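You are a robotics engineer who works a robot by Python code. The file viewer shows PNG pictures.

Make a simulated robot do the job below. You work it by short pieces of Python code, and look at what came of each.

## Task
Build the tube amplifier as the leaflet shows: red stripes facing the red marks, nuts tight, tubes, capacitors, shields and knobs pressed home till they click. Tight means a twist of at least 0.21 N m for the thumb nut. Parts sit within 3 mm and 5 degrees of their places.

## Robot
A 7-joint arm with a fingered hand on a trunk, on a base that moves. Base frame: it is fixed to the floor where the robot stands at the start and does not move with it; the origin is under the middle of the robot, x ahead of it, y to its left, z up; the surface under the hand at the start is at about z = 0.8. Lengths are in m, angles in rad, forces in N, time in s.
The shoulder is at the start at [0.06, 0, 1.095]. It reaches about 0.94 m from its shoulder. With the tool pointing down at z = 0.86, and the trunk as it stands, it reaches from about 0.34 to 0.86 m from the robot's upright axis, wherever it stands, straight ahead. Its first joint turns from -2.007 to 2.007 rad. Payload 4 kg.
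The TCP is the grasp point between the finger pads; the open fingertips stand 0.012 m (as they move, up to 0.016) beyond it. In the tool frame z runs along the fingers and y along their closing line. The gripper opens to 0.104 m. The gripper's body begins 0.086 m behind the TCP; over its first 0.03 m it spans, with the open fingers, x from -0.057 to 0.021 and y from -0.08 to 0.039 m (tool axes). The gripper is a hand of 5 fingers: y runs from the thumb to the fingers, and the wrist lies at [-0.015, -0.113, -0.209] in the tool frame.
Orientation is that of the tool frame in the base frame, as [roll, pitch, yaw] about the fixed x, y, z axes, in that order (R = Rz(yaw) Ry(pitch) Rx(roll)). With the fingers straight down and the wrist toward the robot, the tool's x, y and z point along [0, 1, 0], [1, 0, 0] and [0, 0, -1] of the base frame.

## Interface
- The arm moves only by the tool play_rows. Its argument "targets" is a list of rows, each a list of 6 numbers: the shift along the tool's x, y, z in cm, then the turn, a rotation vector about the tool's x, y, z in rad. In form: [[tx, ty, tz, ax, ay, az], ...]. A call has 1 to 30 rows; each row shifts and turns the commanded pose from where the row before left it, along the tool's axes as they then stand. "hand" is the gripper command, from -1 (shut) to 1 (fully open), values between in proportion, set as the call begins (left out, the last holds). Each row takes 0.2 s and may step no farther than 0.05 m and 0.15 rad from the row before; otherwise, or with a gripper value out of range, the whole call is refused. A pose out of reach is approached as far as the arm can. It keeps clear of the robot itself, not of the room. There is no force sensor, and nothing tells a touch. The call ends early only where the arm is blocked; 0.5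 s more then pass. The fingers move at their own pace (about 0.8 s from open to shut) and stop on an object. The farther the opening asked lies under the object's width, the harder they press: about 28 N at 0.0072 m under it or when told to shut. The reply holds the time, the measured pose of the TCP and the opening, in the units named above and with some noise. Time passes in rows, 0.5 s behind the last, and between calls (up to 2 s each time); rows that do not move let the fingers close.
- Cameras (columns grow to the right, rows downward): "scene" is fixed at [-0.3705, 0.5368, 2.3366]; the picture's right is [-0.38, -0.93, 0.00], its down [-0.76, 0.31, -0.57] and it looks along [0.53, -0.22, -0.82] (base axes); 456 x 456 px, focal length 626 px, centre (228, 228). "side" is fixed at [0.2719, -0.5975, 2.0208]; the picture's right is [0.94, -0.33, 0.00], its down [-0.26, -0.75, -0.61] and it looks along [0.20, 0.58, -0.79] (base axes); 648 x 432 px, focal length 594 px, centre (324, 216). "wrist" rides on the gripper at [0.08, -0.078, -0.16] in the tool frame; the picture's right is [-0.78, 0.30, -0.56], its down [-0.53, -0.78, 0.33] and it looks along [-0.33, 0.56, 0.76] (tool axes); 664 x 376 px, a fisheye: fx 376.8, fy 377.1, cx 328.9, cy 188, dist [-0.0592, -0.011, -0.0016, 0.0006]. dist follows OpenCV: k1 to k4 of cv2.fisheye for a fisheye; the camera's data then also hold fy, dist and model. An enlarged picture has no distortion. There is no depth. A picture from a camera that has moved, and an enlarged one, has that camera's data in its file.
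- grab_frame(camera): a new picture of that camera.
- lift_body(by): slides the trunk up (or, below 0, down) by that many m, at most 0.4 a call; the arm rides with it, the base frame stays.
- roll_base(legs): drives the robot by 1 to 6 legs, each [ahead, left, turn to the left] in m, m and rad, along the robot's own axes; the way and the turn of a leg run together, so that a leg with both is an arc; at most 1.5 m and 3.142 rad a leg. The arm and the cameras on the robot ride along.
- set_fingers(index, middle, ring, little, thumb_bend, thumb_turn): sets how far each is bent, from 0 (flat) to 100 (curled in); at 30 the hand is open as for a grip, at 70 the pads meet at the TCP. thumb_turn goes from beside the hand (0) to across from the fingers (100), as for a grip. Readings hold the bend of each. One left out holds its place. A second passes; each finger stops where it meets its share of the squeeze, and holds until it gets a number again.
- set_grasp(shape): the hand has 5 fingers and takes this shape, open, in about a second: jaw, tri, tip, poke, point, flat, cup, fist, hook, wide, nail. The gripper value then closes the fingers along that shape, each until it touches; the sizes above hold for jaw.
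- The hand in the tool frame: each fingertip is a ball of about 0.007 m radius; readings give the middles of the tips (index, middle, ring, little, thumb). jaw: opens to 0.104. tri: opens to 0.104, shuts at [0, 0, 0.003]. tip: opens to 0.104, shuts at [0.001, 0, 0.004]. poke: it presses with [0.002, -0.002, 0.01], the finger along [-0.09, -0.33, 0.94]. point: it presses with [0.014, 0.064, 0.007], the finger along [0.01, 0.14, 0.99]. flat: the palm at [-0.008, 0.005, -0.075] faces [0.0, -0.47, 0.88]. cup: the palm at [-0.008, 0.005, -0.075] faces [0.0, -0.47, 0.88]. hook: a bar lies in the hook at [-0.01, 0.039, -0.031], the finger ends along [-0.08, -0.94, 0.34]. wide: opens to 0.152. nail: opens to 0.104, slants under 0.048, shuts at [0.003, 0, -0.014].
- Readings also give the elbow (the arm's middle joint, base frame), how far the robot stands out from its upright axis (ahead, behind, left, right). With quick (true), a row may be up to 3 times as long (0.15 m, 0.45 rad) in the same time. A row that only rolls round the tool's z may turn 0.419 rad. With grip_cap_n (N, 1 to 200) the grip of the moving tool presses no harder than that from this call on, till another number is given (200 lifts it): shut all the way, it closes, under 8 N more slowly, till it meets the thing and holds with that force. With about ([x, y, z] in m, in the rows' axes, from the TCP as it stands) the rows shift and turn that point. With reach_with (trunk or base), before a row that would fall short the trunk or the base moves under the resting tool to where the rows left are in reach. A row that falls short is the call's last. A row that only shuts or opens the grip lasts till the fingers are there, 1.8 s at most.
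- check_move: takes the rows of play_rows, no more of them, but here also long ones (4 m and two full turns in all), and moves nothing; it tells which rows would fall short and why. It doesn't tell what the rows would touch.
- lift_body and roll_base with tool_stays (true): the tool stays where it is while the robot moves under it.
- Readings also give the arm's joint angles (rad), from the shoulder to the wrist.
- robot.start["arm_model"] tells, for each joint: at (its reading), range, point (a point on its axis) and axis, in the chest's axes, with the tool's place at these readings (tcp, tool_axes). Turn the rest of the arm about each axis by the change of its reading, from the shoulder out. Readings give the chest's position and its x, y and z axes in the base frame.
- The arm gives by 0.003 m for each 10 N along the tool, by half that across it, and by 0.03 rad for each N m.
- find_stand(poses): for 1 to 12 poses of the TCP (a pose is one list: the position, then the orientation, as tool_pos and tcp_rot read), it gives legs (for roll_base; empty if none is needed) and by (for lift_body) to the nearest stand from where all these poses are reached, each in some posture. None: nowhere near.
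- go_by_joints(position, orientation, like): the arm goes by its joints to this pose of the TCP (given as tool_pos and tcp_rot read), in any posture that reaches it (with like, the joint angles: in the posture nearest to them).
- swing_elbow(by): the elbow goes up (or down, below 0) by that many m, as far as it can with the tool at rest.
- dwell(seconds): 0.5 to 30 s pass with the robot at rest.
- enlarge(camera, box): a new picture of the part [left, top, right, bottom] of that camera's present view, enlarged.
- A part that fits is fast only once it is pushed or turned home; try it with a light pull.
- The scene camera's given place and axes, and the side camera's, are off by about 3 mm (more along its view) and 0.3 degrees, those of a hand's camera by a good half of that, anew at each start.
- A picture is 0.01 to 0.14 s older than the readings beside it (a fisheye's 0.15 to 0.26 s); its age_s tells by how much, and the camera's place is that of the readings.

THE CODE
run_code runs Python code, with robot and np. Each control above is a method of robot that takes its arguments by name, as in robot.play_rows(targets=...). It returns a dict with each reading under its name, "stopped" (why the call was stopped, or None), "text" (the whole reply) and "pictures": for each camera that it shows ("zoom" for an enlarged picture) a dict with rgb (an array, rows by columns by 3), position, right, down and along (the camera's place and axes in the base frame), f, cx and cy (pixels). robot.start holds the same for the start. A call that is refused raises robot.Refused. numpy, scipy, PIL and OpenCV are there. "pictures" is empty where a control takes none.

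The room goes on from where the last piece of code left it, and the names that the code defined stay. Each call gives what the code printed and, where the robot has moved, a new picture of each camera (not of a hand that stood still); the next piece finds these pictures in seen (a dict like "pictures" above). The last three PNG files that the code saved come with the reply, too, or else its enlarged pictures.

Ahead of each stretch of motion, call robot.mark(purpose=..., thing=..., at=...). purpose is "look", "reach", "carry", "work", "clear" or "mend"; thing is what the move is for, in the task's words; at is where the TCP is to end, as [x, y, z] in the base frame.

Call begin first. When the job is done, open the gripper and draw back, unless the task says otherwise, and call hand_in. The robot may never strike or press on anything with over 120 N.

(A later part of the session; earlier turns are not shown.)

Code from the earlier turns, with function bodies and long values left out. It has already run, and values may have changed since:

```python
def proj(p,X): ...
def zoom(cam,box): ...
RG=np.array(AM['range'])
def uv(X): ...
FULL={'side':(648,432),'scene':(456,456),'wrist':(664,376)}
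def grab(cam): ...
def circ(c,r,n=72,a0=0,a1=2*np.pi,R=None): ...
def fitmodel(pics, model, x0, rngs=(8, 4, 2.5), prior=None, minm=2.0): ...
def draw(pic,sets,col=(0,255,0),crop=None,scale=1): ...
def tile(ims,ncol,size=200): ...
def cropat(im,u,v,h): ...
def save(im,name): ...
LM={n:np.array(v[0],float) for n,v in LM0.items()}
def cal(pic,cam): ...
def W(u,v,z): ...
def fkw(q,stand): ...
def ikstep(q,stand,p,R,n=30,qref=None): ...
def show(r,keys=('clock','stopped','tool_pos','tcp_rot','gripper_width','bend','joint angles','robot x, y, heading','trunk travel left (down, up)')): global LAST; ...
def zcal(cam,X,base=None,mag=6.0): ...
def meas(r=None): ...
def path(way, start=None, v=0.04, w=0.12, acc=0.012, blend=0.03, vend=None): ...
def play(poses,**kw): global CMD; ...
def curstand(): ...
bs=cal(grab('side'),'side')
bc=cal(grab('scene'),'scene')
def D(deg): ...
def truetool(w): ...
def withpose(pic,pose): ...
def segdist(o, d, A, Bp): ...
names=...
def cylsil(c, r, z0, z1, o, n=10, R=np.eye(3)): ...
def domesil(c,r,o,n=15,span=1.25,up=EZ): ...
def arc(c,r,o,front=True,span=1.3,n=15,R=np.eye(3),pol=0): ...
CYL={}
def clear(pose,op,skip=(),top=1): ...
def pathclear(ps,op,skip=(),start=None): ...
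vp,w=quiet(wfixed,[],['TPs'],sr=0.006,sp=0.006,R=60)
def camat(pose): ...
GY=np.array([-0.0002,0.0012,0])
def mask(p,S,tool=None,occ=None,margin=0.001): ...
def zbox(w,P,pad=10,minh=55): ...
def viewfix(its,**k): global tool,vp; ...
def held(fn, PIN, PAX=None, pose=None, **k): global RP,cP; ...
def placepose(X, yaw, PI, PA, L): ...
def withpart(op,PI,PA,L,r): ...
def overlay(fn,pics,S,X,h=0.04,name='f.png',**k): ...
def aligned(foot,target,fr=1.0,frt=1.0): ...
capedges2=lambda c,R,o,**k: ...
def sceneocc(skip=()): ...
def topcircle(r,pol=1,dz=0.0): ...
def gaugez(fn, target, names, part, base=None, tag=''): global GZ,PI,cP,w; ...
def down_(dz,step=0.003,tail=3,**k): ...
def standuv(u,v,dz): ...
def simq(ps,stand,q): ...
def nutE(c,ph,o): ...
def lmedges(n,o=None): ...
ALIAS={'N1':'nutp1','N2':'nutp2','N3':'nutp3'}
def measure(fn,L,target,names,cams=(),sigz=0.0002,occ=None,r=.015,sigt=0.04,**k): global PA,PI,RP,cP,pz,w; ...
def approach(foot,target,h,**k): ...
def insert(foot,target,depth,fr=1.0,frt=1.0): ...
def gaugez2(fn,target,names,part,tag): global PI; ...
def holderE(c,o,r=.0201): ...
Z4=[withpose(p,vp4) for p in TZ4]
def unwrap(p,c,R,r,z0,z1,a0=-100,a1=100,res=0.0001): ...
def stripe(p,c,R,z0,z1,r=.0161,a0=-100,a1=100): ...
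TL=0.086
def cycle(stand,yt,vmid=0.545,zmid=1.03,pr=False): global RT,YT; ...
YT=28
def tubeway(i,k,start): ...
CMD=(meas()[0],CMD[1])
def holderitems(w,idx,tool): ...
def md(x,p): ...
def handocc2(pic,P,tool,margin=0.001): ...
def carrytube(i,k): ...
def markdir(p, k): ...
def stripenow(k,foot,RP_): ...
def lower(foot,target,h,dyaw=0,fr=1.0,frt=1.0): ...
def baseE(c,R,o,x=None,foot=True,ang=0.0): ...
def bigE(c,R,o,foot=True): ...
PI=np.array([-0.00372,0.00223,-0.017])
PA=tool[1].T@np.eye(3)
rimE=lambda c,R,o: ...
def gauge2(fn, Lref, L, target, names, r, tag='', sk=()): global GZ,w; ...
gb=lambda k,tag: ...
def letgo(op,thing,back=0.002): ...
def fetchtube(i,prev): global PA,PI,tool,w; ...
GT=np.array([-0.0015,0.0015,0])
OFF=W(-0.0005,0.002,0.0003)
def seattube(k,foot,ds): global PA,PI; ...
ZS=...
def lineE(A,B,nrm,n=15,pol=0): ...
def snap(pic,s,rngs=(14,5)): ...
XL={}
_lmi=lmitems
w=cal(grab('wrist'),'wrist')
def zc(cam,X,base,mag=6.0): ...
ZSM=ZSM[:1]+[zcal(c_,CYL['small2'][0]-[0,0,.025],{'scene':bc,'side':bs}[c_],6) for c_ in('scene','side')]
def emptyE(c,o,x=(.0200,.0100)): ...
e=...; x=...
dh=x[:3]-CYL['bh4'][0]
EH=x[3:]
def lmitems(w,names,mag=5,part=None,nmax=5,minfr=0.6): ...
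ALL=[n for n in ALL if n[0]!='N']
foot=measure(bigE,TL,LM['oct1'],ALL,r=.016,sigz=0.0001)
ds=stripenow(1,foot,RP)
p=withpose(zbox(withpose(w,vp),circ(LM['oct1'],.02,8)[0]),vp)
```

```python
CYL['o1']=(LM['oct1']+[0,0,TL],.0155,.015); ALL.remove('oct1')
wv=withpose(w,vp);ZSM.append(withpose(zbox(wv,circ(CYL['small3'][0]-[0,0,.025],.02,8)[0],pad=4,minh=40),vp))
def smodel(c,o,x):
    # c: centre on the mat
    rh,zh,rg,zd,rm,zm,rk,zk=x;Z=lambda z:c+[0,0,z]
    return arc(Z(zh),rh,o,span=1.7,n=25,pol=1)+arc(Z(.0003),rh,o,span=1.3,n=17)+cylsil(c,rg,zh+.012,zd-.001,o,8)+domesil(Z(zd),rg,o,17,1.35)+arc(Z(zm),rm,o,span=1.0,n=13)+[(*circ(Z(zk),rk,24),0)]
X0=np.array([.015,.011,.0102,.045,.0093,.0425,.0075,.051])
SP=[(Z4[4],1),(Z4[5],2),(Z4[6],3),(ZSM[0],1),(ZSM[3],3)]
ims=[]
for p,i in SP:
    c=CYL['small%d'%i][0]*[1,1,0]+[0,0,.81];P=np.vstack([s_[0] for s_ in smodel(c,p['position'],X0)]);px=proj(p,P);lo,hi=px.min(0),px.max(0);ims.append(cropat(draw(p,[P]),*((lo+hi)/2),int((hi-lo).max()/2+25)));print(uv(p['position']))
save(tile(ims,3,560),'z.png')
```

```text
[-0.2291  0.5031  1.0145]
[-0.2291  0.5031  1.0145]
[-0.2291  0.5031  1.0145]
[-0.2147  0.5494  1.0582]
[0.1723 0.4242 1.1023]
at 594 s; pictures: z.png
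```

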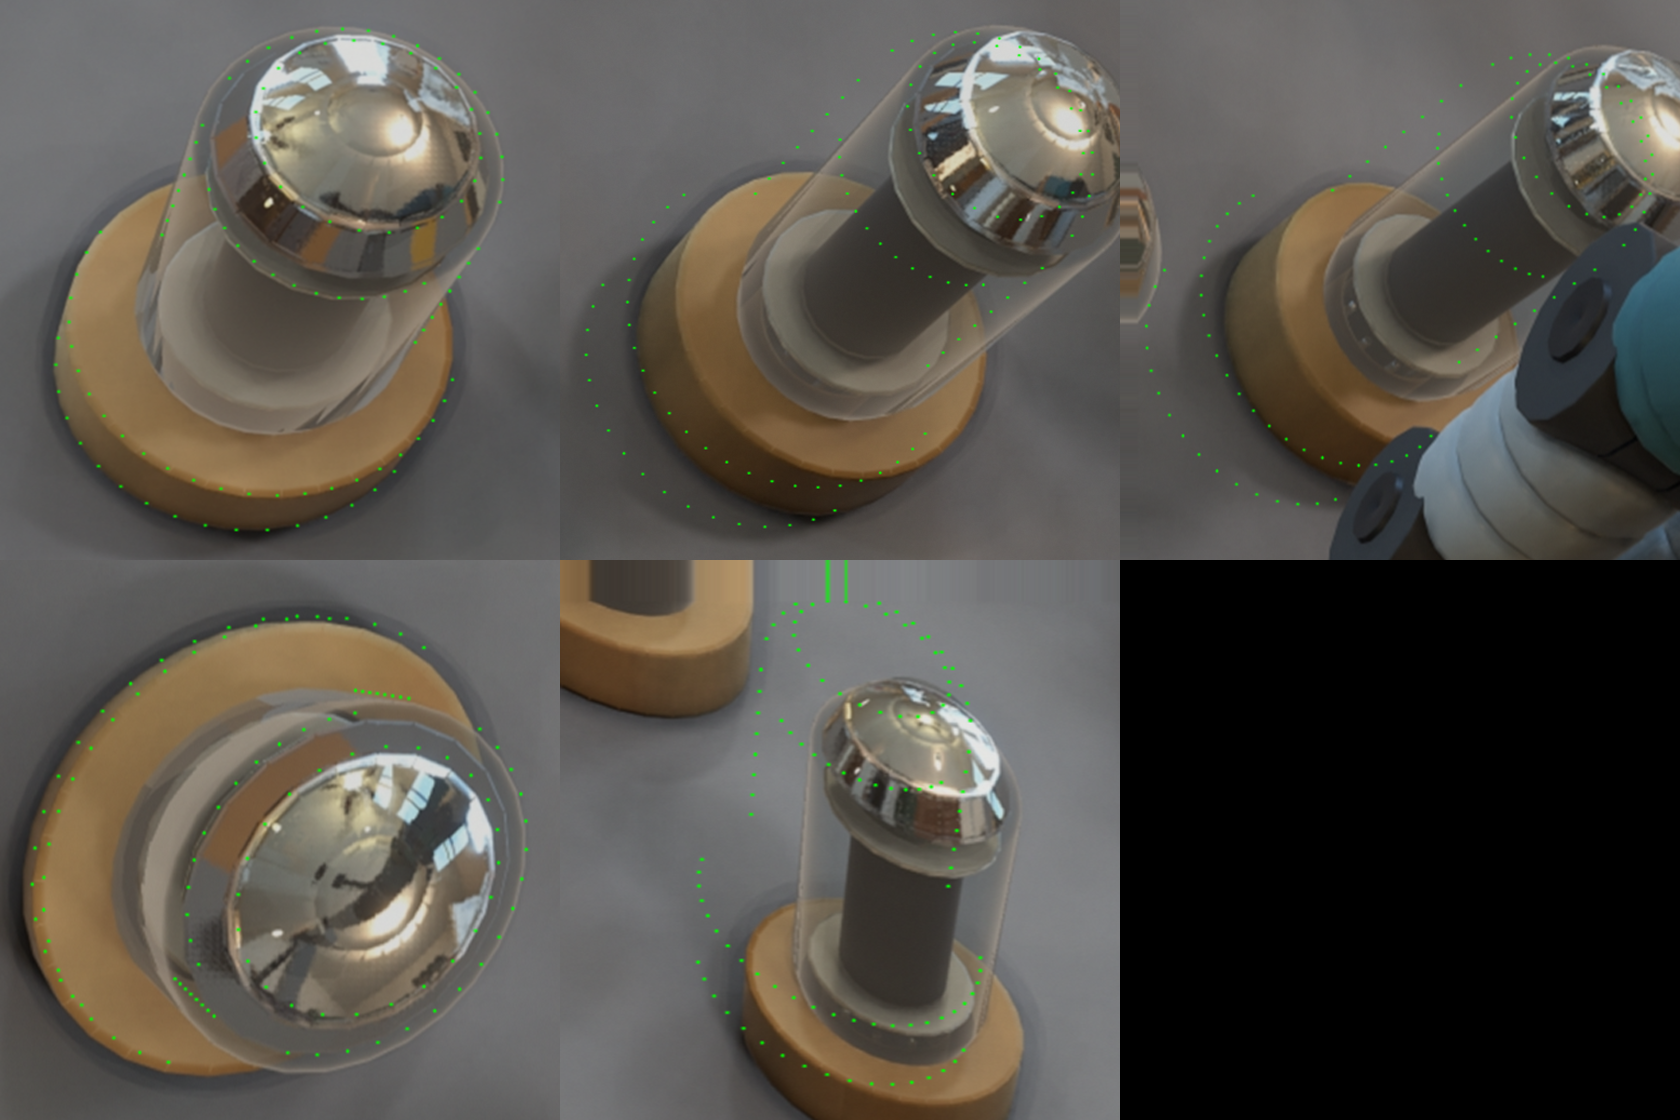

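```python
def smodel(c,o,x):
    rh,zh,rg,zd,rm,zm,rk,zk,rf,zf,rl,zl=x;Z=lambda z:c+[0,0,z]
    return arc(Z(zh),rh,o,span=1.7,n=25,pol=1)+arc(Z(.0003),rh,o,span=1.3,n=17)+cylsil(c,rg,zh+.012,zd-.001,o,8)+domesil(Z(zd),rg,o,17,1.35)+arc(Z(zm),rm,o,span=1.0,n=13)+arc(Z(zk),rk,o,span=1.5,n=17)+arc(Z(zf),rf,o,span=1.2,n=15)+arc(Z(zl),rl,o,span=1.2,n=15)
X0=np.array([.015,.011,.0102,.045,.0093,.0425,.0075,.051,.0102,.011,.0088,.017])
cs=np.array([-.180,.5653,-.115,.5653,-.050,.5653])
SP=[(Z4[4],1),(Z4[5],2),(Z4[6],3),(ZSM[3],3),(ZSM[1],1),(ZSM[1],2),(ZSM[1],3),(ZSM[2],1),(ZSM[2],2),(ZSM[2],3)]
pics=[dict(p,idx=i) for p,i in SP]
def mod(x,p):
    i=p['idx']-1;S=smodel(W(x[2*i],x[2*i+1],.81),p['position'],x[6:])
    if p['cam']!='wrist': S=S[:5]
    if p['idx']==3 and abs(uv(p['position'])[0]+.229)<.01: S=[tuple(a[:len(s_[0])//2] for a in s_[:3])+(s_[3],) if j not in(2,3) else s_ for j,s_ in enumerate(S)]
    return S
x0=np.r_[cs,X0];x,e=fitmodel(pics,mod,x0,(7,4,3,2),prior=lambda y:(y-x0)/.003);print((x*1000).round(2),e)
ims=[]
for p in pics[:4]+pics[5:6]+pics[8:9]:
    P=np.vstack([s_[0] for s_ in mod(x,p)]);px=proj(p,P);lo,hi=px.min(0),px.max(0);sc=1 if p['cam']=='wrist' else 3;ims.append(cropat(draw(p,[P],scale=sc),*(sc*(lo+hi)/2),int(sc*((hi-lo).max()/2+10)+15)))
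save(tile(ims,3,560),'z.png');XS=x
```

```text
[-180.08  565.5  -114.91  565.47  -49.66  565.41   15.02    9.72   10.32   43.44    8.74   40.37    7.69   51.12    9.45    9.76    9.46   18.57] 0.36293398421020584
at 594 s; pictures: z.png
```

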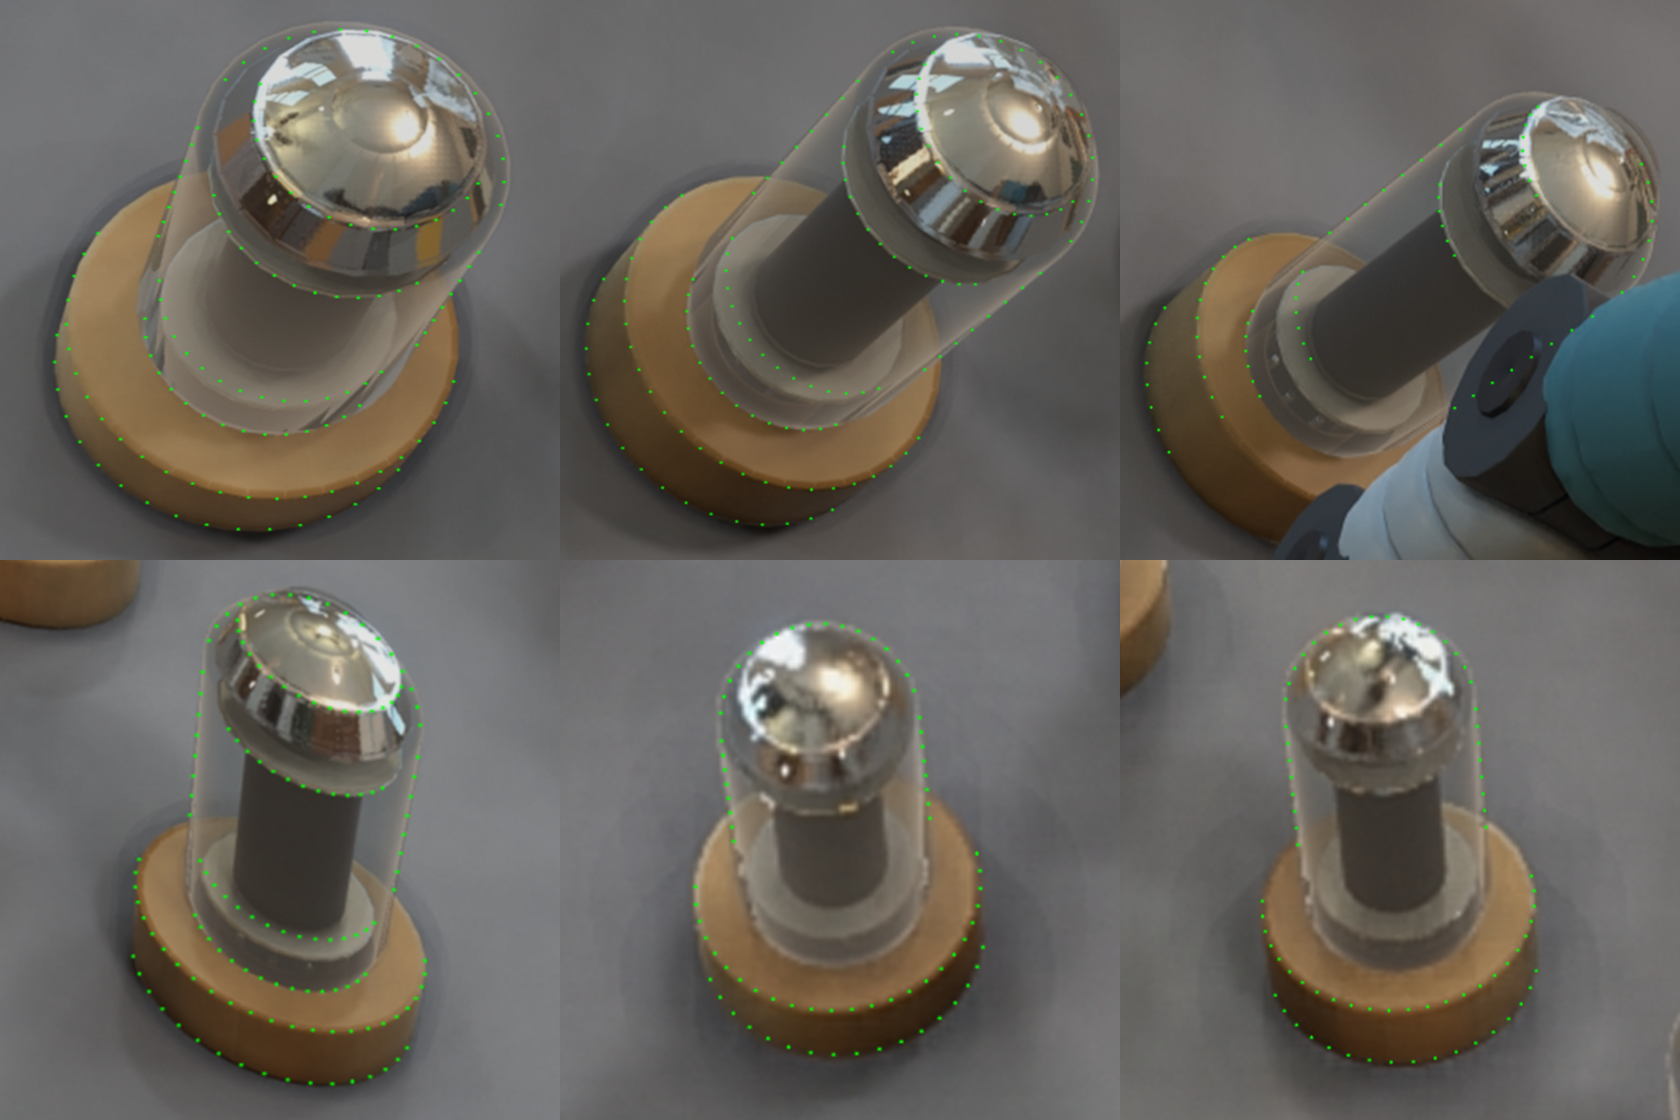

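```python
SL=0.046
for i in(1,2,3):
    u_=-.180+.065*(i-1)+.0001*(i-1);CYL['small%d'%i]=(W(u_,.5655,.8197+SL),.0105,.008);CYL['sh%d'%i]=(W(u_,.5655,.8197),.015,0)
def smallE(c,R,o,foot=True):
    u=R[:,2];f=c-u*SL;Z=lambda z:f+u*(z-.00972)
    S=cylsil(f,.0104,.006,.033,o,10,R)+arc(Z(.04037),.00874,o,span=1.1,n=15,R=R)+[(*circ(Z(.05112),.00769,28,R=R),0)]+arc(Z(ZL),.00874,o,span=1.1,n=15,R=R)
    if foot: S+=arc(Z(.00976),.00945,o,span=1.1,n=15,R=R)
    return S
def mod(x,p): return arc(CYL['small%d'%p['idx']][0]*[1,1,0]+[0,0,.81+x[0]],.00874,p['position'],span=1.0,n=15)
x,e=fitmodel(pics[:2]+pics[3:4],mod,[.0155],(6,3,2));ZL=x[0];print(ZL,e)
print(GT,GY,OFF,YT)
```

```text
0.014167446752235772 0.2678845406400402
[-0.0015  0.0015  0.    ] [-0.0002  0.0012  0.    ] [0.0017 0.0012 0.0003] 28
at 594 s; pictures: none, as the robot has not moved
```

```python
CYLb=dict(CYL)
def tab(top,depth,op,others,yaws=range(-130,100,10),pitch=0):
    out=[]
    for y in yaws:
        R=D(y);p=top-[0,0,depth]-R@np.array([-.002,.001,0]);c=clear((p,R),op,others)[0];out.append('%d:%.1f(%s,%s)'%(y,c[0],c[1],c[2][:3]))
    return '  '.join(out)
for k in(1,2,3): CYL['n%d'%k]=(LM['nov%d'%k]+[0,0,SL],.0105,.008)
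for k in(1,2,3):
    print('nov',k,tab(LM['nov%d'%k]+[0,0,SL],.0115,.028,('n%d'%k,)));print()
for k in(1,2,3): CYL.pop('n%d'%k)
```

```text
nov 1 -130:4.4(o2,the)  -120:4.8(n2,ind)  -110:3.7(n2,ind)  -100:4.8(n2,ind)  -90:6.4(n2,mid)  -80:4.9(n2,mid)  -70:5.5(n2,mid)  -60:6.7(cap1,ind)  -50:4.1(cap1,ind)  -40:3.9(cap1,ind)  -30:5.8(cap1,ind)  -20:4.4(o2,ind)  -10:-1.2(o2,ind)  0:-4.5(o2,ind)  10:-4.5(o2,ind)  20:-1.8(o2,mid)  30:-3.8(o2,mid)  40:-2.5(o2,mid)  50:1.7(o2,mid)  60:2.9(o2,rin)  70:1.1(o2,lit)  80:-4.0(o2,lit)  90:-6.1(o2,lit)

nov 2 -130:8.0(n3,ind)  -120:4.8(n3,ind)  -110:3.7(n3,ind)  -100:4.8(n3,ind)  -90:4.6(n1,thu)  -80:4.9(n3,mid)  -70:5.5(n3,mid)  -60:6.5(cap2,ind)  -50:3.3(cap2,ind)  -40:2.5(cap2,ind)  -30:4.3(cap2,ind)  -20:4.1(cap2,mid)  -10:3.8(cap2,mid)  0:3.0(cap1,ind)  10:2.6(cap1,ind)  20:4.8(cap1,ind)  30:3.8(cap1,mid)  40:3.9(cap1,mid)  50:6.4(cap1,mid)  60:4.8(n1,ind)  70:3.7(n1,ind)  80:4.8(n1,ind)  90:4.6(n3,thu)

nov 3 -130:9.9(cap2,thu)  -120:14.2(cap2,thu)  -110:9.8(n2,thu)  -100:6.4(n2,thu)  -90:4.6(n2,thu)  -80:5.0(n2,thu)  -70:7.2(n2,thu)  -60:2.4(o3,ind)  -50:-2.6(o3,ind)  -40:-4.9(o3,ind)  -30:-3.7(o3,ind)  -20:-2.8(o3,mid)  -10:-3.7(o3,mid)  0:-1.4(o3,mid)  10:3.4(o3,mid)  20:2.4(o3,rin)  30:-0.8(o3,lit)  40:-5.1(o3,lit)  50:-5.9(o3,lit)  60:-3.0(o3,lit)  70:1.3(o3,lit)  80:2.5(o3,lit)  90:4.4(o3,lit)
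at 594 s; pictures: none, as the robot has not moved
```

```python
ys=range(-125,-45,5)
for k in(1,2,3):
    print('nov',k,tab(LM['nov%d'%k]+[0,0,SL],.0115,.028,(),ys));print()
    CYL['n%d'%k]=(LM['nov%d'%k]+[0,0,SL],.0105,.008)
ys=range(-125,70,5)
for k in(1,2,3):
    CYL.pop('n%d'%k);print('shield',k,tab(LM['nov%d'%k]+[0,0,.051],.008,.035,(),ys));print()
    CYL['n%d'%k]=(LM['nov%d'%k]+[0,0,.051],.0148,0)
for k in(1,2,3): CYL.pop('n%d'%k)
```

```text
nov 1 -125:7.0(o2,the)  -120:9.8(o2,the)  -115:12.8(o2,the)  -110:15.8(o2,the)  -105:18.9(o2,the)  -100:22.1(o2,the)  -95:25.2(o2,the)  -90:22.6(cap1,ind)  -85:19.7(cap1,ind)  -80:16.7(cap1,ind)  -75:13.9(cap1,ind)  -70:11.2(cap1,ind)  -65:8.7(cap1,ind)  -60:6.7(cap1,ind)  -55:5.1(cap1,ind)  -50:4.1(cap1,ind)

nov 2 -125:11.8(cap1,thu)  -120:14.2(cap1,thu)  -115:11.9(n1,thu)  -110:9.8(n1,thu)  -105:7.9(n1,thu)  -100:6.4(n1,thu)  -95:5.3(n1,thu)  -90:4.6(n1,thu)  -85:4.5(n1,thu)  -80:5.0(n1,thu)  -75:5.9(n1,thu)  -70:7.2(n1,thu)  -65:8.8(cap2,ind)  -60:6.5(cap2,ind)  -55:4.6(cap2,ind)  -50:3.3(cap2,ind)

nov 3 -125:11.9(cap2,thu)  -120:14.2(cap2,thu)  -115:11.9(n2,thu)  -110:9.8(n2,thu)  -105:7.9(n2,thu)  -100:6.4(n2,thu)  -95:5.3(n2,thu)  -90:4.6(n2,thu)  -85:4.5(n2,thu)  -80:5.0(n2,thu)  -75:5.9(n2,thu)  -70:7.2(n2,thu)  -65:5.5(o3,ind)  -60:2.4(o3,ind)  -55:-0.3(o3,ind)  -50:-2.6(o3,ind)

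shield 1 -125:8.9(o2,thu)  -120:7.7(n2,ind)  -115:6.7(n2,ind)  -110:6.2(n2,ind)  -105:6.3(n2,ind)  -100:7.0(n2,ind)  -95:8.1(n2,ind)  -90:8.3(n2,mid)  -85:7.4(n2,mid)  -80:7.0(n2,mid)  -75:7.2(n2,mid)  -70:7.8(n2,mid)  -65:9.0(n2,mid)  -60:7.6(cap1,ind)  -55:6.2(cap1,ind)  -50:5.2(cap1,ind)  -45:4.8(cap1,ind)  -40:5.0(cap1,ind)  -35:5.8(cap1,ind)  -30:7.2(cap1,ind)  -25:6.8(cap1,mid)  -20:3.9(o2,ind)  -15:0.5(o2,ind)  -10:-2.5(o2,ind)  -5:-5.0(o2,ind)  0:-6.7(o2,ind)  5:-7.5(o2,ind)  10:-7.2(o2,ind)  15:-5.8(o2,ind)  20:-4.3(o2,mid)  25:-5.8(o2,mid)  30:-6.4(o2,mid)  35:-6.0(o2,mid)  40:-4.6(o2,mid)  45:-2.5(o2,mid)  50:0.3(o2,mid)  55:3.4(o2,mid)  60:4.1(o2,rin)  65:3.4(o2,rin)

shield 2 -125:9.1(n3,ind)  -120:7.7(n3,ind)  -115:5.4(n1,thu)  -110:3.0(n1,thu)  -105:1.0(n1,thu)  -100:-0.5(n1,thu)  -95:-1.5(n1,thu)  -90:-2.0(n1,thu)  -85:-2.1(n1,thu)  -80:-1.7(n1,thu)  -75:-0.8(n1,thu)  -70:0.6(n1,thu)  -65:2.4(n1,thu)  -60:4.7(n1,thu)  -55:5.6(cap2,ind)  -50:4.4(cap2,ind)  -45:3.8(cap2,ind)  -40:3.7(cap2,ind)  -35:4.3(cap2,ind)  -30:5.4(cap2,ind)  -25:6.2(cap2,mid)  -20:5.2(cap2,mid)  -15:4.7(cap2,mid)  -10:4.8(cap2,mid)  -5:5.1(cap1,ind)  0:4.1(cap1,ind)  5:3.7(cap1,ind)  10:3.9(cap1,ind)  15:4.6(cap1,ind)  20:5.9(cap1,ind)  25:5.8(cap1,mid)  30:5.0(cap1,mid)  35:4.7(cap1,mid)  40:5.0(cap1,mid)  45:4.5(n1,ind)  50:1.9(n1,ind)  55:-0.3(n1,ind)  60:-2.0(n1,ind)  65:-3.2(n1,ind)

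shield 3 -125:10.8(n2,thu)  -120:8.0(n2,thu)  -115:5.4(n2,thu)  -110:3.0(n2,thu)  -105:1.0(n2,thu)  -100:-0.5(n2,thu)  -95:-1.5(n2,thu)  -90:-2.0(n2,thu)  -85:-2.1(n2,thu)  -80:-1.7(n2,thu)  -75:-0.8(n2,thu)  -70:0.6(n2,thu)  -65:2.4(n2,thu)  -60:1.7(o3,ind)  -55:-1.5(o3,ind)  -50:-4.2(o3,ind)  -45:-6.2(o3,ind)  -40:-7.4(o3,ind)  -35:-7.4(o3,ind)  -30:-6.4(o3,ind)  -25:-4.4(o3,ind)  -20:-5.4(o3,mid)  -15:-6.3(o3,mid)  -10:-6.3(o3,mid)  -5:-5.2(o3,mid)  0:-3.3(o3,mid)  5:-0.7(o3,mid)  10:2.3(o3,mid)  15:4.5(o3,rin)  20:3.6(o3,rin)  25:3.2(o3,rin)  30:1.4(o3,lit)  35:-1.0(o3,lit)  40:-2.7(o3,lit)  45:-3.7(o3,lit)  50:-3.7(o3,lit)  55:-2.9(o3,lit)  60:-2.0(n2,ind)  65:-3.2(n2,ind)

at 594 s; pictures: none, as the robot has not moved
```

```python
for k in(2,3,4): XL['mark%d'%k]=[(s_[0]+LM['oct%d'%k]-LM['oct1'],*s_[1:]) for s_ in XL['mark1']]
def visible(pose,names,part=None,op=0.02):
    global LAST
    L0=LAST;y=op/2+.007;LAST=dict(L0,fingertips=[[.009,y,.004],[-.009,y,.004],[0,0,0],[0,0,0],[0,-y,.003]]);wv=camat(pose);out={}
    try:
        for n in names:
            E=XL[n] if n in XL else emptyE(CYL[n][0]+dh,wv['position'],EH) if n[:2]=='bh' else lmedges(n,wv['position']) if not n.startswith('shaft') else [(*circ(LM[n],.003,12),0)]
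            if (E[0][0][0]-wv['position'])@wv['along']<0.03: continue
            so=sceneocc((n,ALIAS.get(n)))
            def occ(o,P):
                m=so(o,P)
                if part: m|=segdist(o,(P-o)*.999,part[0],part[1])<part[2]+.002
                return m
            fr=sum(len(s_[0]) for s_ in mask(wv,E,pose,occ,0.003))/sum(len(s_[0]) for s_ in E)
            if fr>0.2: out[n]=round(fr,2)
    finally: LAST=L0
    return out
NM=['nov1','nov2','nov3','cap1','cap2','N1','N2','N3','corner','mark1','mark2','mark3','mark4','shaft1','shaft2','bh3','bh4']
for k,y in((1,-80),(1,-70),(2,-66),(2,-120),(3,-69),(3,-120)):
    for j in range(1,k): CYL['n%d'%j]=(LM['nov%d'%j]+[0,0,SL],.0105,.008)
    for h in(.015,0):
        top=LM['nov%d'%k]+[0,0,SL+h];pose=(top-[0,0,.0115]-D(y)@np.array([-.002,.001,0]),D(y));print(k,y,h,visible(pose,NM,(top,top-[0,0,SL-.01],.0105)))
    for j in range(1,k): CYL.pop('n%d'%j)
for y in(-10,-30):
  for i in(3,2,1):
    top=CYL['small%d'%i][0];print('pick',i,y,visible((top+[0,0,.012],D(y)),['bh1','bh2','bh3','bh4','shield1','shield2','shield3','knobL'],None,.036))
```

```text
1 -80 0.015 {'nov1': 0.56, 'nov3': 0.23, 'cap1': 0.77, 'cap2': 1.0, 'N1': 1.0, 'N2': 0.71, 'mark2': 0.95, 'mark3': 0.57, 'mark4': 0.62, 'shaft1': 0.83, 'shaft2': 1.0}
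1 -80 0 {'nov1': 0.38, 'nov3': 0.25, 'cap1': 0.67, 'cap2': 1.0, 'N1': 1.0, 'N2': 0.25, 'mark2': 0.95, 'mark3': 0.57, 'mark4': 0.62, 'shaft1': 0.58, 'shaft2': 1.0}
1 -70 0.015 {'nov1': 0.56, 'cap1': 0.67, 'cap2': 1.0, 'N1': 1.0, 'N2': 0.62, 'corner': 0.21, 'mark1': 0.95, 'mark2': 1.0, 'mark3': 0.9, 'mark4': 0.9, 'shaft1': 1.0}
1 -70 0 {'nov1': 0.4, 'cap1': 0.56, 'cap2': 1.0, 'N1': 1.0, 'N2': 0.22, 'mark1': 0.95, 'mark2': 1.0, 'mark3': 0.9, 'mark4': 0.9, 'shaft1': 1.0}
2 -66 0.015 {'nov1': 0.54, 'nov2': 0.54, 'cap1': 1.0, 'cap2': 1.0, 'N1': 0.63, 'N2': 1.0, 'N3': 0.56, 'mark1': 1.0, 'mark2': 1.0, 'mark3': 0.71, 'mark4': 0.38}
2 -66 0 {'nov1': 0.54, 'nov2': 0.38, 'cap1': 1.0, 'cap2': 1.0, 'N1': 0.5, 'N2': 0.72, 'mark1': 0.95, 'mark2': 1.0, 'mark3': 0.57, 'mark4': 0.38}
2 -120 0.015 {'nov1': 0.44, 'nov2': 0.54, 'nov3': 1.0, 'cap1': 1.0, 'cap2': 1.0, 'N2': 1.0, 'N3': 1.0, 'mark3': 0.81, 'shaft2': 1.0}
2 -120 0 {'nov1': 0.4, 'nov2': 0.38, 'nov3': 1.0, 'cap1': 1.0, 'cap2': 1.0, 'N2': 1.0, 'N3': 0.63, 'mark3': 0.81, 'shaft2': 1.0}
3 -69 0.015 {'nov2': 0.56, 'nov3': 0.54, 'cap1': 1.0, 'cap2': 1.0, 'N2': 1.0, 'N3': 0.87, 'mark2': 0.33, 'mark3': 1.0, 'mark4': 0.81}
3 -69 0 {'nov2': 0.56, 'nov3': 0.38, 'cap1': 1.0, 'cap2': 1.0, 'N2': 1.0, 'N3': 0.41, 'mark3': 1.0, 'mark4': 0.81}
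3 -120 0.015 {'nov2': 0.44, 'nov3': 0.54, 'cap2': 1.0, 'N3': 1.0}
3 -120 0 {'nov2': 0.4, 'nov3': 0.38, 'cap2': 1.0, 'N3': 1.0}
pick 3 -10 {'bh1': 1.0, 'bh2': 1.0, 'bh3': 0.59, 'shield3': 0.56, 'knobL': 1.0}
pick 2 -10 {'bh1': 1.0, 'bh2': 0.85, 'shield3': 1.0, 'knobL': 1.0}
pick 1 -10 {'bh1': 1.0, 'shield2': 1.0, 'shield3': 1.0, 'knobL': 1.0}
pick 3 -30 {'bh1': 1.0, 'bh2': 1.0, 'bh3': 1.0, 'shield3': 0.65}
pick 2 -30 {'bh1': 1.0, 'bh2': 1.0, 'bh3': 0.24, 'shield3': 1.0}
pick 1 -30 {'bh1': 1.0, 'bh2': 0.43, 'shield3': 1.0, 'knobL': 0.9}
at 594 s; pictures: none, as the robot has not moved
```

```python
print(RG.T.round(2))
YS=-15;YN={1:-75,2:-66,3:-69};GS=np.array([-.002,.0012,0]);PIS=GS+[0,0,-.0115];PAS=np.diag([1.,-1,-1])
def fetchpath(i,start,first=False):
    top=CYL['small%d'%i][0];R=D(YS);G=top-[0,0,.0115]-R@GS;Gc=G-W(-0.0005,0.0055,0.003);sp=uv(start[0]);u=uv(top)[0]
    if first: A=[(start[0]+[0,0,0.04],start[1],0.025),(W((sp[0]+u)/2+0.02,0.55,0.975),D(5)),(Gc+W(0.006,-0.004,0.06),R),(Gc+[0,0,0.024],R,0.02)]
    else: A=[(start[0]+[0,0,0.035],start[1],0.018),(W(sp[0]-0.07,0.465,0.985),start[1]),(W(0.10,0.505,0.975),D(-45)),(Gc+W(0.012,-0.006,0.062),R),(Gc+[0,0,0.024],R,0.02)]
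    return G,path(A,start=start,v=0.038,w=0.11,acc=0.008,blend=0.035)
def carrypath(k,start,PI,PA,L=SL,h=0.016,yaw=None,off=None):
    P,Rp=placepose(LM['nov%d'%k]+[0,0,h],yaw or YN[k],PI,PA,L);P=P-(OFF if off is None else off);p,R=start;uk=uv(P)[0]
    C=[(p+[0,0,0.025],R,0.012),(p+W(0.03,-0.02,0.085),R),(W(0.12,0.49,0.98),D(-55)),(P+W(-0.06 if k>1 else -0.04,-0.012,0.06),Rp),(P+W(-0.002,-0.002,0.035),Rp),(P,Rp,0.014)]
    return P,path(C,start=start,v=0.038,w=0.11,acc=0.008,blend=0.03)
CYLb=dict(CYL);st_=CMD;q=np.array(LAST['joint angles']);prev='o1'
for i,k in((3,1),(2,2),(1,3)):
    G,ps=fetchpath(i,st_,i==3);pc=pathclear(ps,0.045 if i==3 else .031,(prev,),start=st_);q,m=simq(ps,curstand(),q);print('fetch',i,len(ps),pc,{a:round(float(x),2) for a,x in m.items()},q.round(2))
    st_=(G,D(YS));CYL.pop('small%d'%i);P,ps=carrypath(k,st_,PIS,PAS);pc=pathclear(ps,withpart(.016,PIS,PAS,SL+.008,.0105),('sh%d'%i,'mat'),start=st_);q,m=simq(ps,curstand(),q);print('carry',k,len(ps),pc,{a:round(float(x),2) for a,x in m.items()},q.round(2))
    st_=(ps[-1][0]-[0,0,.016],ps[-1][1]);prev='n%d'%k;CYL[prev]=(LM['nov%d'%k]+[0,0,SL],.0105,.008)
CYL.clear();CYL.update(CYLb)
```

```text
[[-1.95 -0.31 -2.57  0.03 -2.86 -2.01 -3.  ]
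 [ 1.95  2.71  2.57  2.65  2.86  2.01  3.  ]]
fetch 3 15 [(10.2, 'small3', 'middle', 14), (20.5, 'T1s', 'middle', 0), (25.4, 'o2', 'thumb', 1)] {'err': 0.05, 'clr': 0.25, 'j6': 0.19, 'dq': 0.26, 'mg': 0.39} [-1.47  0.95 -1.13  2.1   1.31  0.29 -0.21]
carry 1 21 [(13.0, 'chassis', 'part', 20), (30.4, 'cap1', 'index', 18), (32.5, 'o1', 'index', 13), (32.6, 'o2', 'index', 17)] {'err': 0.03, 'clr': 0.25, 'j6': 0.25, 'dq': 0.11, 'mg': 0.3} [-0.96  1.   -1.46  2.29  1.06  0.49  0.19]
fetch 2 20 [(5.1, 'small2', 'middle', 19), (15.9, 'cap1', 'index', 0), (27.6, 'o2', 'index', 4), (31.0, 'o1', 'index', 7)] {'err': 0.01, 'clr': 0.25, 'j6': 0.46, 'dq': 0.12, 'mg': 0.27} [-1.62  1.13 -1.23  1.96  1.16  0.47  0.13]
carry 2 22 [(12.9, 'n1', 'part', 16), (13.0, 'chassis', 'part', 21), (23.8, 'cap2', 'index', 20), (29.3, 'o1', 'index', 13)] {'err': 0.02, 'clr': 0.27, 'j6': 0.17, 'dq': 0.15, 'mg': 0.23} [-0.6   0.64 -1.2   2.28  1.07  0.17 -0.23]
fetch 1 22 [(5.1, 'small1', 'middle', 21), (9.8, 'n1', 'thumb', 0), (12.0, 'cap2', 'index', 0), (22.2, 'o1', 'index', 8)] {'err': 0.08, 'clr': 0.27, 'j6': 0.11, 'dq': 0.16, 'mg': 0.22} [-1.68  1.25 -1.29  1.8   1.07  0.62  0.38]
carry 3 25 [(11.1, 'o3', 'index', 24), (12.7, 'n2', 'part', 19), (18.8, 'n1', 'part', 17), (26.9, 'o1', 'index', 15)] {'err': 0.03, 'clr': 0.26, 'j6': 0.16, 'dq': 0.16, 'mg': 0.18} [-0.34  0.63 -1.07  2.19  1.04  0.16 -0.28]
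at 594 s; pictures: none, as the robot has not moved
```

```python
def rounds():
    st_=CMD;out=[]
    for i,k in((3,1),(2,2),(1,3)):
        G,ps=fetchpath(i,st_,i==3);out.append(ps+[(G,D(YS))]);st_=(G,D(YS));P,ps=carrypath(k,st_,PIS,PAS);st_=(ps[-1][0]-[0,0,.016],ps[-1][1]);out.append(ps+[st_])
    return out
RS=rounds();q0=np.array(LAST['joint angles'])
import time;t0=time.time()
for u_,v_,dz in[(.1235,.093,-.007),(.1235,.03,-.007),(.05,.093,-.007),(.05,.03,-.007),(.2,.05,-.007),(.1235,.093,-.1),(.1235,.093,.08),(.1235,.03,-.08)]:
    q=q0;c=np.array([.1235,.093,-.007]);
    for t in np.linspace(0,1,8)[1:]: q,e=ikstep(q,standuv(*(c+t*(np.array([u_,v_,dz])-c))),*CMD,12)
    o=[]
    for ps in RS: q,m=simq(ps[::2]+ps[-1:],standuv(u_,v_,dz),q);o.append('%.2f/%.2f/%.2f'%(m['j6'],q[5],m['mg']))
    print(u_,v_,dz,o,q.round(2),round(time.time()-t0))
```

```text
0.1235 0.093 -0.007 ['0.60/1.13/0.00', '1.03/1.07/0.01', '1.05/1.21/0.02', '0.83/0.90/0.00', '0.81/1.28/0.00', '0.84/0.88/0.00'] [ 1.44  1.11 -0.32  2.53  0.15  0.88 -0.95] 0
0.1235 0.03 -0.007 ['0.71/1.11/0.00', '1.10/1.16/0.20', '1.16/1.19/0.21', '1.00/1.00/0.17', '1.00/1.27/0.17', '0.98/0.98/0.18'] [ 1.28  1.22 -0.35  2.35  0.23  0.98 -1.02] 1
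0.05 0.093 -0.007 ['1.31/1.66/0.00', '1.66/1.86/0.00', '1.65/1.65/0.00', '1.65/1.66/0.00', '1.66/1.68/0.00', '1.61/1.61/0.00'] [ 1.84  2.01  0.35  2.38 -0.25  1.61 -1.49] 1
0.05 0.03 -0.007 ['1.27/1.57/0.00', '1.57/1.86/0.00', '1.61/1.61/0.00', '1.61/1.67/0.07', '1.64/1.64/0.12', '1.62/1.62/0.06'] [ 1.65  2.    0.33  2.22 -0.25  1.62 -1.47] 1
0.2 0.05 -0.007 ['0.38/0.88/0.08', '0.88/0.92/0.14', '0.92/0.99/0.14', '0.72/0.72/0.10', '0.72/1.11/0.10', '0.67/0.67/0.12'] [ 0.55  0.93 -1.05  2.51  0.48  0.67 -0.85] 2
0.1235 0.093 -0.1 ['0.84/1.01/0.00', '0.87/0.93/0.09', '0.50/0.50/0.09', '0.50/0.67/0.10', '0.62/0.62/0.10', '0.62/0.64/0.14'] [ 1.15  0.69 -0.71  2.47  0.85  0.64 -1.52] 2
0.1235 0.093 0.08 ['0.23/1.38/0.02', '1.38/1.47/0.00', '1.42/1.42/0.00', '1.30/1.32/0.00', '1.31/1.46/0.00', '1.24/1.25/0.00'] [ 1.54  1.64 -0.2   2.51 -0.26  1.25 -0.87] 3
0.1235 0.03 -0.08 ['0.94/1.12/0.00', '1.12/1.19/0.26', '1.19/1.21/0.26', '1.00/1.00/0.26', '1.00/1.29/0.26', '0.96/0.96/0.28'] [ 1.37  1.04 -0.24  2.31  0.5   0.96 -1.26] 3
at 594 s; pictures: none, as the robot has not moved
```

```python
cs_=curstand();print(cs_,uv(np.array([cs_[0],cs_[1],0])),standuv(.1235,.093,-.007));print(LAST['text'][:1500])
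```

```text
(0.1326, -0.0796, 0.385, -0.007000000000000006) [0.1235 0.0931 0.    ] (np.float64(0.13251337731923818), np.float64(-0.07963325204617232), 0.385, -0.007)
clock: 594.5
tool_pos: [0.5707, 0.0062, 0.9421]
tcp_rot: [-3.131, 0.02, 2.469]
gripper_width: 0.0218
shape: tri
bend: [63.0, 61.0, 100.0, 100.0, 60.0, 100.0]
fingertips: [[0.0085, 0.0157, 0.0037], [-0.0088, 0.0195, 0.0038], [-0.0249, -0.0044, -0.0651], [-0.0377, -0.0047, -0.0702], [0.0002, -0.0184, 0.0029]]
joint angles: [-0.281, 0.496, -0.956, 2.138, 1.401, 0.962, -2.108]
elbow: [0.3192, 0.0506, 1.3967]
joints allow a turn about the tool's z of: [0.873, -3.142]
trunk travel left (down, up): [-0.668, 0.322]
robot x, y, heading: [0.1326, -0.0796, 0.385]
stands out: [0.496, 0.276, 0.28, 0.275]
chest position: [0.1271, -0.0618, 1.0896]
chest axes: [[0.9269, 0.3754, -0.0017], [-0.3754, 0.9268, -0.0143], [-0.0038, 0.0139, 0.9999]]
at 594 s; pictures: none, as the robot has not moved
```

```python
import types
used={}
for n_,f_ in list(globals().items()):
    if isinstance(f_,types.FunctionType) and f_.__globals__ is globals():
        def names(co):
            import dis
            s_={i.argval for i in dis.get_instructions(co) if i.opname=='LOAD_GLOBAL'}
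            for k_ in co.co_consts:
                if isinstance(k_,types.CodeType): s_|=names(k_)
            return s_
        for g_ in names(f_.__code__):
            if g_ in globals() and not callable(globals()[g_]) and not isinstance(globals()[g_],types.ModuleType): used.setdefault(g_,[]).append(n_)
print({k_:v_[:3] for k_,v_ in used.items()})
```

```text
{'robot': ['zoom', 'zat', 'grab'], 'T0R': ['fk'], 'q0': ['fk'], 'AX': ['fk'], 'PT': ['fk'], 'T0p': ['fk'], 'U': ['uv', 'W', 'boarddist'], 'V': ['uv', 'W', 'rectify'], 'FULL': ['zc'], 'RAD': ['radof'], 'OBS': ['addobs', 'bundle'], 'STAND': ['addobs', 'bundle'], 'SIG': ['bundle'], 'CAL': ['bundle', 'cal', 'wfix'], 'LM': ['bundle', 'vis', 'survey'], 'SAMEZ': ['bundle'], 'EZ': ['bundle', 'W', 'Rz'], 'Cp': ['fkw'], 'CR': ['fkw'], 'RG': ['ikstep', 'sim', 'simseq'], 'wr': ['wcam'], 'MR': ['wcam', 'toolfromcam', 'stat'], 'MC': ['wcam', 'armclear', 'toolfromcam'], 'B': ['boarddist'], 'FREE': ['vis'], 'LOG': ['show'], 'LAST': ['meas', 'curstand', 'sim'], 'CMD': ['path', 'torows', 'play'], 'C0': ['rel', 'chassis', 'scenedist'], 'CYL': ['mod', 'scenedist', 'holderitem'], 'STAT': ['stat'], 'TH': ['D', 'chassis', 'pins'], 'VIEWS': ['wfix'], 'sc': ['chassis'], 'sd': ['chassis'], 'RB': ['boxrep', 'align'], 'e': ['boxrep', 'nutrep'], 'dm': ['boxrep', 'align'], 'RT': ['boxrep', 'align', 'tubeway'], 'cT': ['boxrep', 'align'], 'POST': ['boxrep', 'align', 'nutrep'], 'DMC': ['intool', 'truetool', 'camat'], 'NPH': ['lmedges'], 'w': ['lmedges', 'measure', 'gaugez'], 'BOX': ['boxedges', 'topedges', 'wfixed'], 'NR': ['nutitem', 'fitnut6', 'nutscan'], 'NUT': ['nutitem'], 'NH': ['nutitem', 'fitnut6', 'nutscan'], 'cN': ['nutrep', 'nutsee', 'run'], 'tool': ['nutrep', 'nutlook', 'nutsee'], 'RN': ['nutrep'], 'bc': ['nutlook', 'measure'], 'vp':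 ['nutlook', 'nutsee', 'yawerr'], 'bs': ['nutlook', 'measure'], 'a': ['nutlook', 'nutsee', 'yawerr'], 'HN': ['nutlook'], 'TT': ['crankpose'], 'XC': ['grippose'], 'HE': ['grippose', 'strokes', 'back'], 'ph': ['gauge'], 'HANDPOLY': ['inhand', 'relpose'], 'cs': ['md'], 'pT': ['md'], 'CH': ['shiftchassis'], 'grab0': ['camat'], 'dh': ['lmitems', 'visible'], 'PA': ['lmitems', 'measure', 'gaugez'], 'EH': ['lmitems', 'visible'], 'XL': ['lmitems', 'visible'], 'PI': ['lmitems', 'measure', 'gaugez'], 'RP': ['measure', 'overlay', 'aligned'], 'cP': ['measure', 'overlay'], 'pz': ['measure'], 'GZ': ['gaugez', 'gauge2'], 'PIN': ['_lme'], 'TL': ['tubeway', 'bigE', 'carrytube'], 'GT': ['tubeway', 'fetchtube'], 'BP': ['bigE'], 'YT': ['carrytube'], 'OFF': ['carrytube', 'carrypath'], 'BQ': ['baseE'], 'ALL': ['gb', 'seattube'], 'ALIAS': ['_lmi', 'visible'], 'SL': ['smallE'], 'ZL': ['smallE'], 'GS': ['fetchpath'], 'YS': ['fetchpath', 'rounds'], 'YN': ['carrypath'], 'PIS': ['rounds'], 'PAS': ['rounds']}
at 594 s; pictures: none, as the robot has not moved
```

```python
am=robot.start['arm_model'];print(str(am)[:300])
q0=np.array([j['at'] for j in am['joints']]) if isinstance(am.get('joints'),list) else np.array(am['at'])
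qn=np.array(LAST['joint angles']);print(q0,fkw(qn,curstand())[0]-meas()[0])
def scan(stands):
    for u_,v_,dz in stands:
        q=qn;c=np.array([.1235,.093,-.007]);
        for t in np.linspace(0,1,8)[1:]: q,e=ikstep(q,standuv(*(c+t*(np.array([u_,v_,dz])-c))),*CMD,12)
        o=[]
        for ps in RS: q,m=simq(ps,standuv(u_,v_,dz),q);o.append('%.2f/%.2f/%.2f'%(m['j6'],q[5],m['mg']))
        print(u_,v_,dz,o,q.round(2))
scan([(.1235,.093,-.007),(.1235,.03,-.007),(.05,.093,-.007),(.05,.03,-.007),(.2,.05,-.007),(.1235,.093,-.1),(.1235,.093,.08),(.1235,.03,-.08)])
```

```text
{'at': [-0.35483, -0.01082, 0.30159, 1.80275, -0.48712, 0.87249, 0.88663], 'range': [[-1.95477, 1.95477], [-0.31416, 2.70526], [-2.56563, 2.56563], [0.03491, 2.6529], [-2.86234, 2.86234], [-2.00713, 2.00713], [-3.00197, 3.00197]], 'point': [[0.0664, -0.0081, -0.1013], [0.067, -0.0089, -0.0013], [0.0
[-0.3548 -0.0108  0.3016  1.8028 -0.4871  0.8725  0.8866] [ 0.0041 -0.0158 -0.0016]
0.1235 0.093 -0.007 ['0.19/0.22/0.39', '0.22/0.43/0.30', '0.42/0.42/0.27', '0.07/0.07/0.23', '0.07/0.58/0.22', '0.08/0.08/0.18'] [-0.24  0.61 -0.94  2.19  1.08  0.08 -0.33]
0.1235 0.03 -0.007 ['0.32/0.32/0.59', '0.32/0.59/0.51', '0.47/0.47/0.47', '0.33/0.33/0.44', '0.33/0.60/0.42', '0.32/0.32/0.39'] [-0.4   0.88 -1.13  2.01  1.14  0.32 -0.18]
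0.05 0.093 -0.007 ['0.05/0.28/0.38', '0.09/0.31/0.33', '0.15/0.15/0.33', '0.01/0.01/0.33', '0.01/0.39/0.30', '0.10/0.10/0.26'] [ 0.09  0.63 -0.78  2.05  1.21  0.1  -0.61]
0.05 0.03 -0.007 ['0.17/0.17/0.58', '0.16/0.49/0.52', '0.27/0.27/0.52', '0.27/0.30/0.52', '0.30/0.42/0.51', '0.33/0.33/0.48'] [-0.13  0.88 -1.03  1.88  1.19  0.33 -0.35]
0.2 0.05 -0.007 ['0.33/0.48/0.42', '0.48/0.68/0.33', '0.62/0.62/0.32', '0.37/0.37/0.30', '0.37/0.75/0.30', '0.31/0.31/0.27'] [-0.69  0.87 -1.22  2.17  1.05  0.31  0.04]
0.1235 0.093 -0.1 ['0.42/0.42/0.20', '0.42/0.71/0.15', '0.54/0.54/0.15', '0.44/0.44/0.09', '0.44/0.64/0.07', '0.34/0.34/0.09'] [-0.38  0.29 -1.05  2.13 -0.33  0.34  0.9 ]
0.1235 0.093 0.08 ['0.06/0.13/0.00', '0.02/0.02/0.00', '0.00/-0.05/0.00', '0.01/0.24/0.09', '0.00/-0.22/0.05', '0.01/0.23/0.05'] [-0.14  0.9  -0.8   2.18  2.68  0.23 -1.75]
0.1235 0.03 -0.08 ['0.49/0.49/0.51', '0.49/0.72/0.44', '0.61/0.61/0.42', '0.50/0.50/0.39', '0.50/0.72/0.38', '0.48/0.48/0.35'] [-0.52  0.78 -1.33  1.98  0.84  0.48  0.03]
at 594 s; pictures: none, as the robot has not moved
```

```python
def mids(G,P,yaw,ypick):
    up=uv(P)
    return [(np.r_[(G+W(0.02,-0.012,0))[:2],0.945],D(ypick)),(W(0.11,0.515,0.975),D(0.35*ypick+0.65*yaw)),(W(up[0]-0.055,0.468,0.98),D(yaw))]
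def fetchpath(i,start,first=False,yaw=None):
    top=CYL['small%d'%i][0];R=D(YS);G=top-[0,0,.0115]-R@GS;Gc=G-W(-0.0005,0.0050,0.003);sp=uv(start[0]);u=uv(top)[0]
    if first: A=[(start[0]+[0,0,0.04],start[1],0.025),(W((sp[0]+u)/2+0.02,0.55,0.975),D(5)),(Gc+W(0.006,-0.002,0.06),R),(Gc+[0,0,0.024],R,0.02)]
    else: A=[(start[0]+[0,0,0.05],start[1],0.02)]+mids(Gc,start[0],yaw,YS)[::-1]+[(Gc+[0,0,0.045],R),(Gc+[0,0,0.024],R,0.02)]
    return G,path(A,start=start,v=0.038,w=0.11,acc=0.008,blend=0.035)
def carrypath(k,start,PI,PA,L=SL,h=0.016,yaw=None,off=None):
    P,Rp=placepose(LM['nov%d'%k]+[0,0,h],yaw or YN[k],PI,PA,L);P=P-(OFF if off is None else off);p,R=start
    C=[(p+[0,0,0.03],R,0.013)]+mids(p,P,YN[k],YS)+[(P+W(-0.002,-0.002,0.04),Rp),(P,Rp,0.014)]
    return P,path(C,start=start,v=0.038,w=0.11,acc=0.008,blend=0.035)
CYLb=dict(CYL);st_=CMD;q=qn;prev='o1'
for i,k in((3,1),(2,2),(1,3)):
    G,ps=fetchpath(i,st_,i==3,YN.get(k-1));pc=pathclear(ps,0.045 if i==3 else .031,(prev,),start=st_);q,m=simq(ps,curstand(),q);print('fetch',i,len(ps),pc,{a_:round(float(x),2) for a_,x in m.items()},q.round(2))
    st_=(G,D(YS));CYL.pop('small%d'%i);P,ps=carrypath(k,st_,PIS,PAS);pc=pathclear(ps,withpart(.016,PIS,PAS,SL+.008,.0105),('sh%d'%i,'mat'),start=st_);q,m=simq(ps,curstand(),q);print('carry',k,len(ps),pc,{a_:round(float(x),2) for a_,x in m.items()},q.round(2))
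    st_=(ps[-1][0]-[0,0,.016],ps[-1][1]);prev='n%d'%k;CYL[prev]=(LM['nov%d'%k]+[0,0,SL],.0105,.008)
CYL.clear();CYL.update(CYLb)
def sholderE(c,o):
    return arc(c,.015,o,span=1.7,n=25,pol=1)+arc(c*[1,1,0]+[0,0,.8103],.015,o,span=1.3,n=17)
def smallitems(w,idx,tool):
    out=[]
    for i in idx:
        E=sholderE(CYL['sh%d'%i][0],w['position'])
        if 'small%d'%i in CYL: E=E+smallE(CYL['small%d'%i][0],np.eye(3),w['position'])
        m=mask(w,E,tool,sceneocc(('sh%d'%i,'small%d'%i)))
        if sum(len(s_[0]) for s_ in m)>0.5*sum(len(s_[0]) for s_ in E): p=zbox(w,np.vstack([s_[0] for s_ in m]));out.append((p,mask(p,E,tool,sceneocc(('sh%d'%i,'small%d'%i)))))
    return out
letgo(0.045,'big tube')
G,ps=fetchpath(3,CMD,True);robot.mark(purpose='reach',thing='small tube',at=[float(x) for x in G]);r=play(ps+[ps[-1]]*3)
w=cal(grab('wrist'),'wrist');tool=truetool(w)
viewfix(smallitems(w,[1,2,3],tool)+lmitems(w,['bh1','bh2','shield3','knobL'],nmax=2));print((uv(tool[0])-uv(G))*1000)
```

```text
fetch 3 15 [(10.6, 'small3', 'middle', 14), (20.5, 'T1s', 'middle', 0), (25.4, 'o2', 'thumb', 1)] {'err': 0.05, 'clr': 0.25, 'j6': 0.19, 'dq': 0.26, 'mg': 0.4} [-1.47  0.95 -1.13  2.09  1.31  0.29 -0.21]
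carry 1 21 [(13.0, 'chassis', 'part', 20), (25.9, 'o1', 'index', 13), (28.5, 'cap1', 'index', 19), (31.2, 'o2', 'index', 16)] {'err': 0.03, 'clr': 0.25, 'j6': 0.25, 'dq': 0.1, 'mg': 0.33} [-0.96  1.01 -1.46  2.29  1.06  0.49  0.18]
fetch 2 20 [(5.3, 'small2', 'middle', 19), (15.9, 'cap1', 'index', 0), (21.2, 'o1', 'index', 7), (29.5, 'o2', 'index', 4)] {'err': 0.09, 'clr': 0.25, 'j6': 0.46, 'dq': 0.11, 'mg': 0.24} [-1.62  1.14 -1.24  1.96  1.18  0.48  0.12]
carry 2 22 [(13.0, 'chassis', 'part', 21), (15.5, 'n1', 'part', 16), (17.6, 'o1', 'index', 13), (23.8, 'cap2', 'index', 20)] {'err': 0.03, 'clr': 0.27, 'j6': 0.19, 'dq': 0.13, 'mg': 0.26} [-0.61  0.66 -1.22  2.28  1.13  0.19 -0.28]
fetch 1 22 [(5.3, 'small1', 'middle', 21), (9.8, 'n1', 'thumb', 0), (12.1, 'cap2', 'index', 0), (13.7, 'o1', 'index', 8)] {'err': 0.07, 'clr': 0.27, 'j6': 0.13, 'dq': 0.15, 'mg': 0.19} [-1.69  1.27 -1.31  1.8   1.1   0.64  0.36]
carry 3 25 [(11.1, 'o3', 'index', 24), (13.6, 'o1', 'part', 15), (15.6, 'n2', 'part', 19), (18.6, 'n1', 'part', 17)] {'err': 0.03, 'clr': 0.26, 'j6': 0.19, 'dq': 0.15, 'mg': 0.21} [-0.37  0.66 -1.11  2.19  1.14  0.19 -0.37]
clock: 599.3 | stopped: None | gripper_width: 0.0453 | bend: [52.0, 53.0, 95.0, 96.0, 52.0, 100.0] | joint angles: [-1.412, 0.887, -1.089, 2.122, 1.381, 0.246, -0.34]
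  uvz [-0.0519  0.5636  0.8771] err mm [3.3 1.7 1.9] mrad [-1.3 -5.8 -6.2] rows 18
  view fix mm [-0.1  1.8 -0.8] mrad [-6.1 -1.7 -3.7] res 0.45
  tool vs cmd uvz [-1.   4.4  1.7] mrad [ -5.8  -8.4 -11.2]  reading vs cmd [-0.4  3.7  1.9]
[-0.5375 -0.6273 22.7241]
at 599 s; pictures: scene, wrist, side, v.png
```

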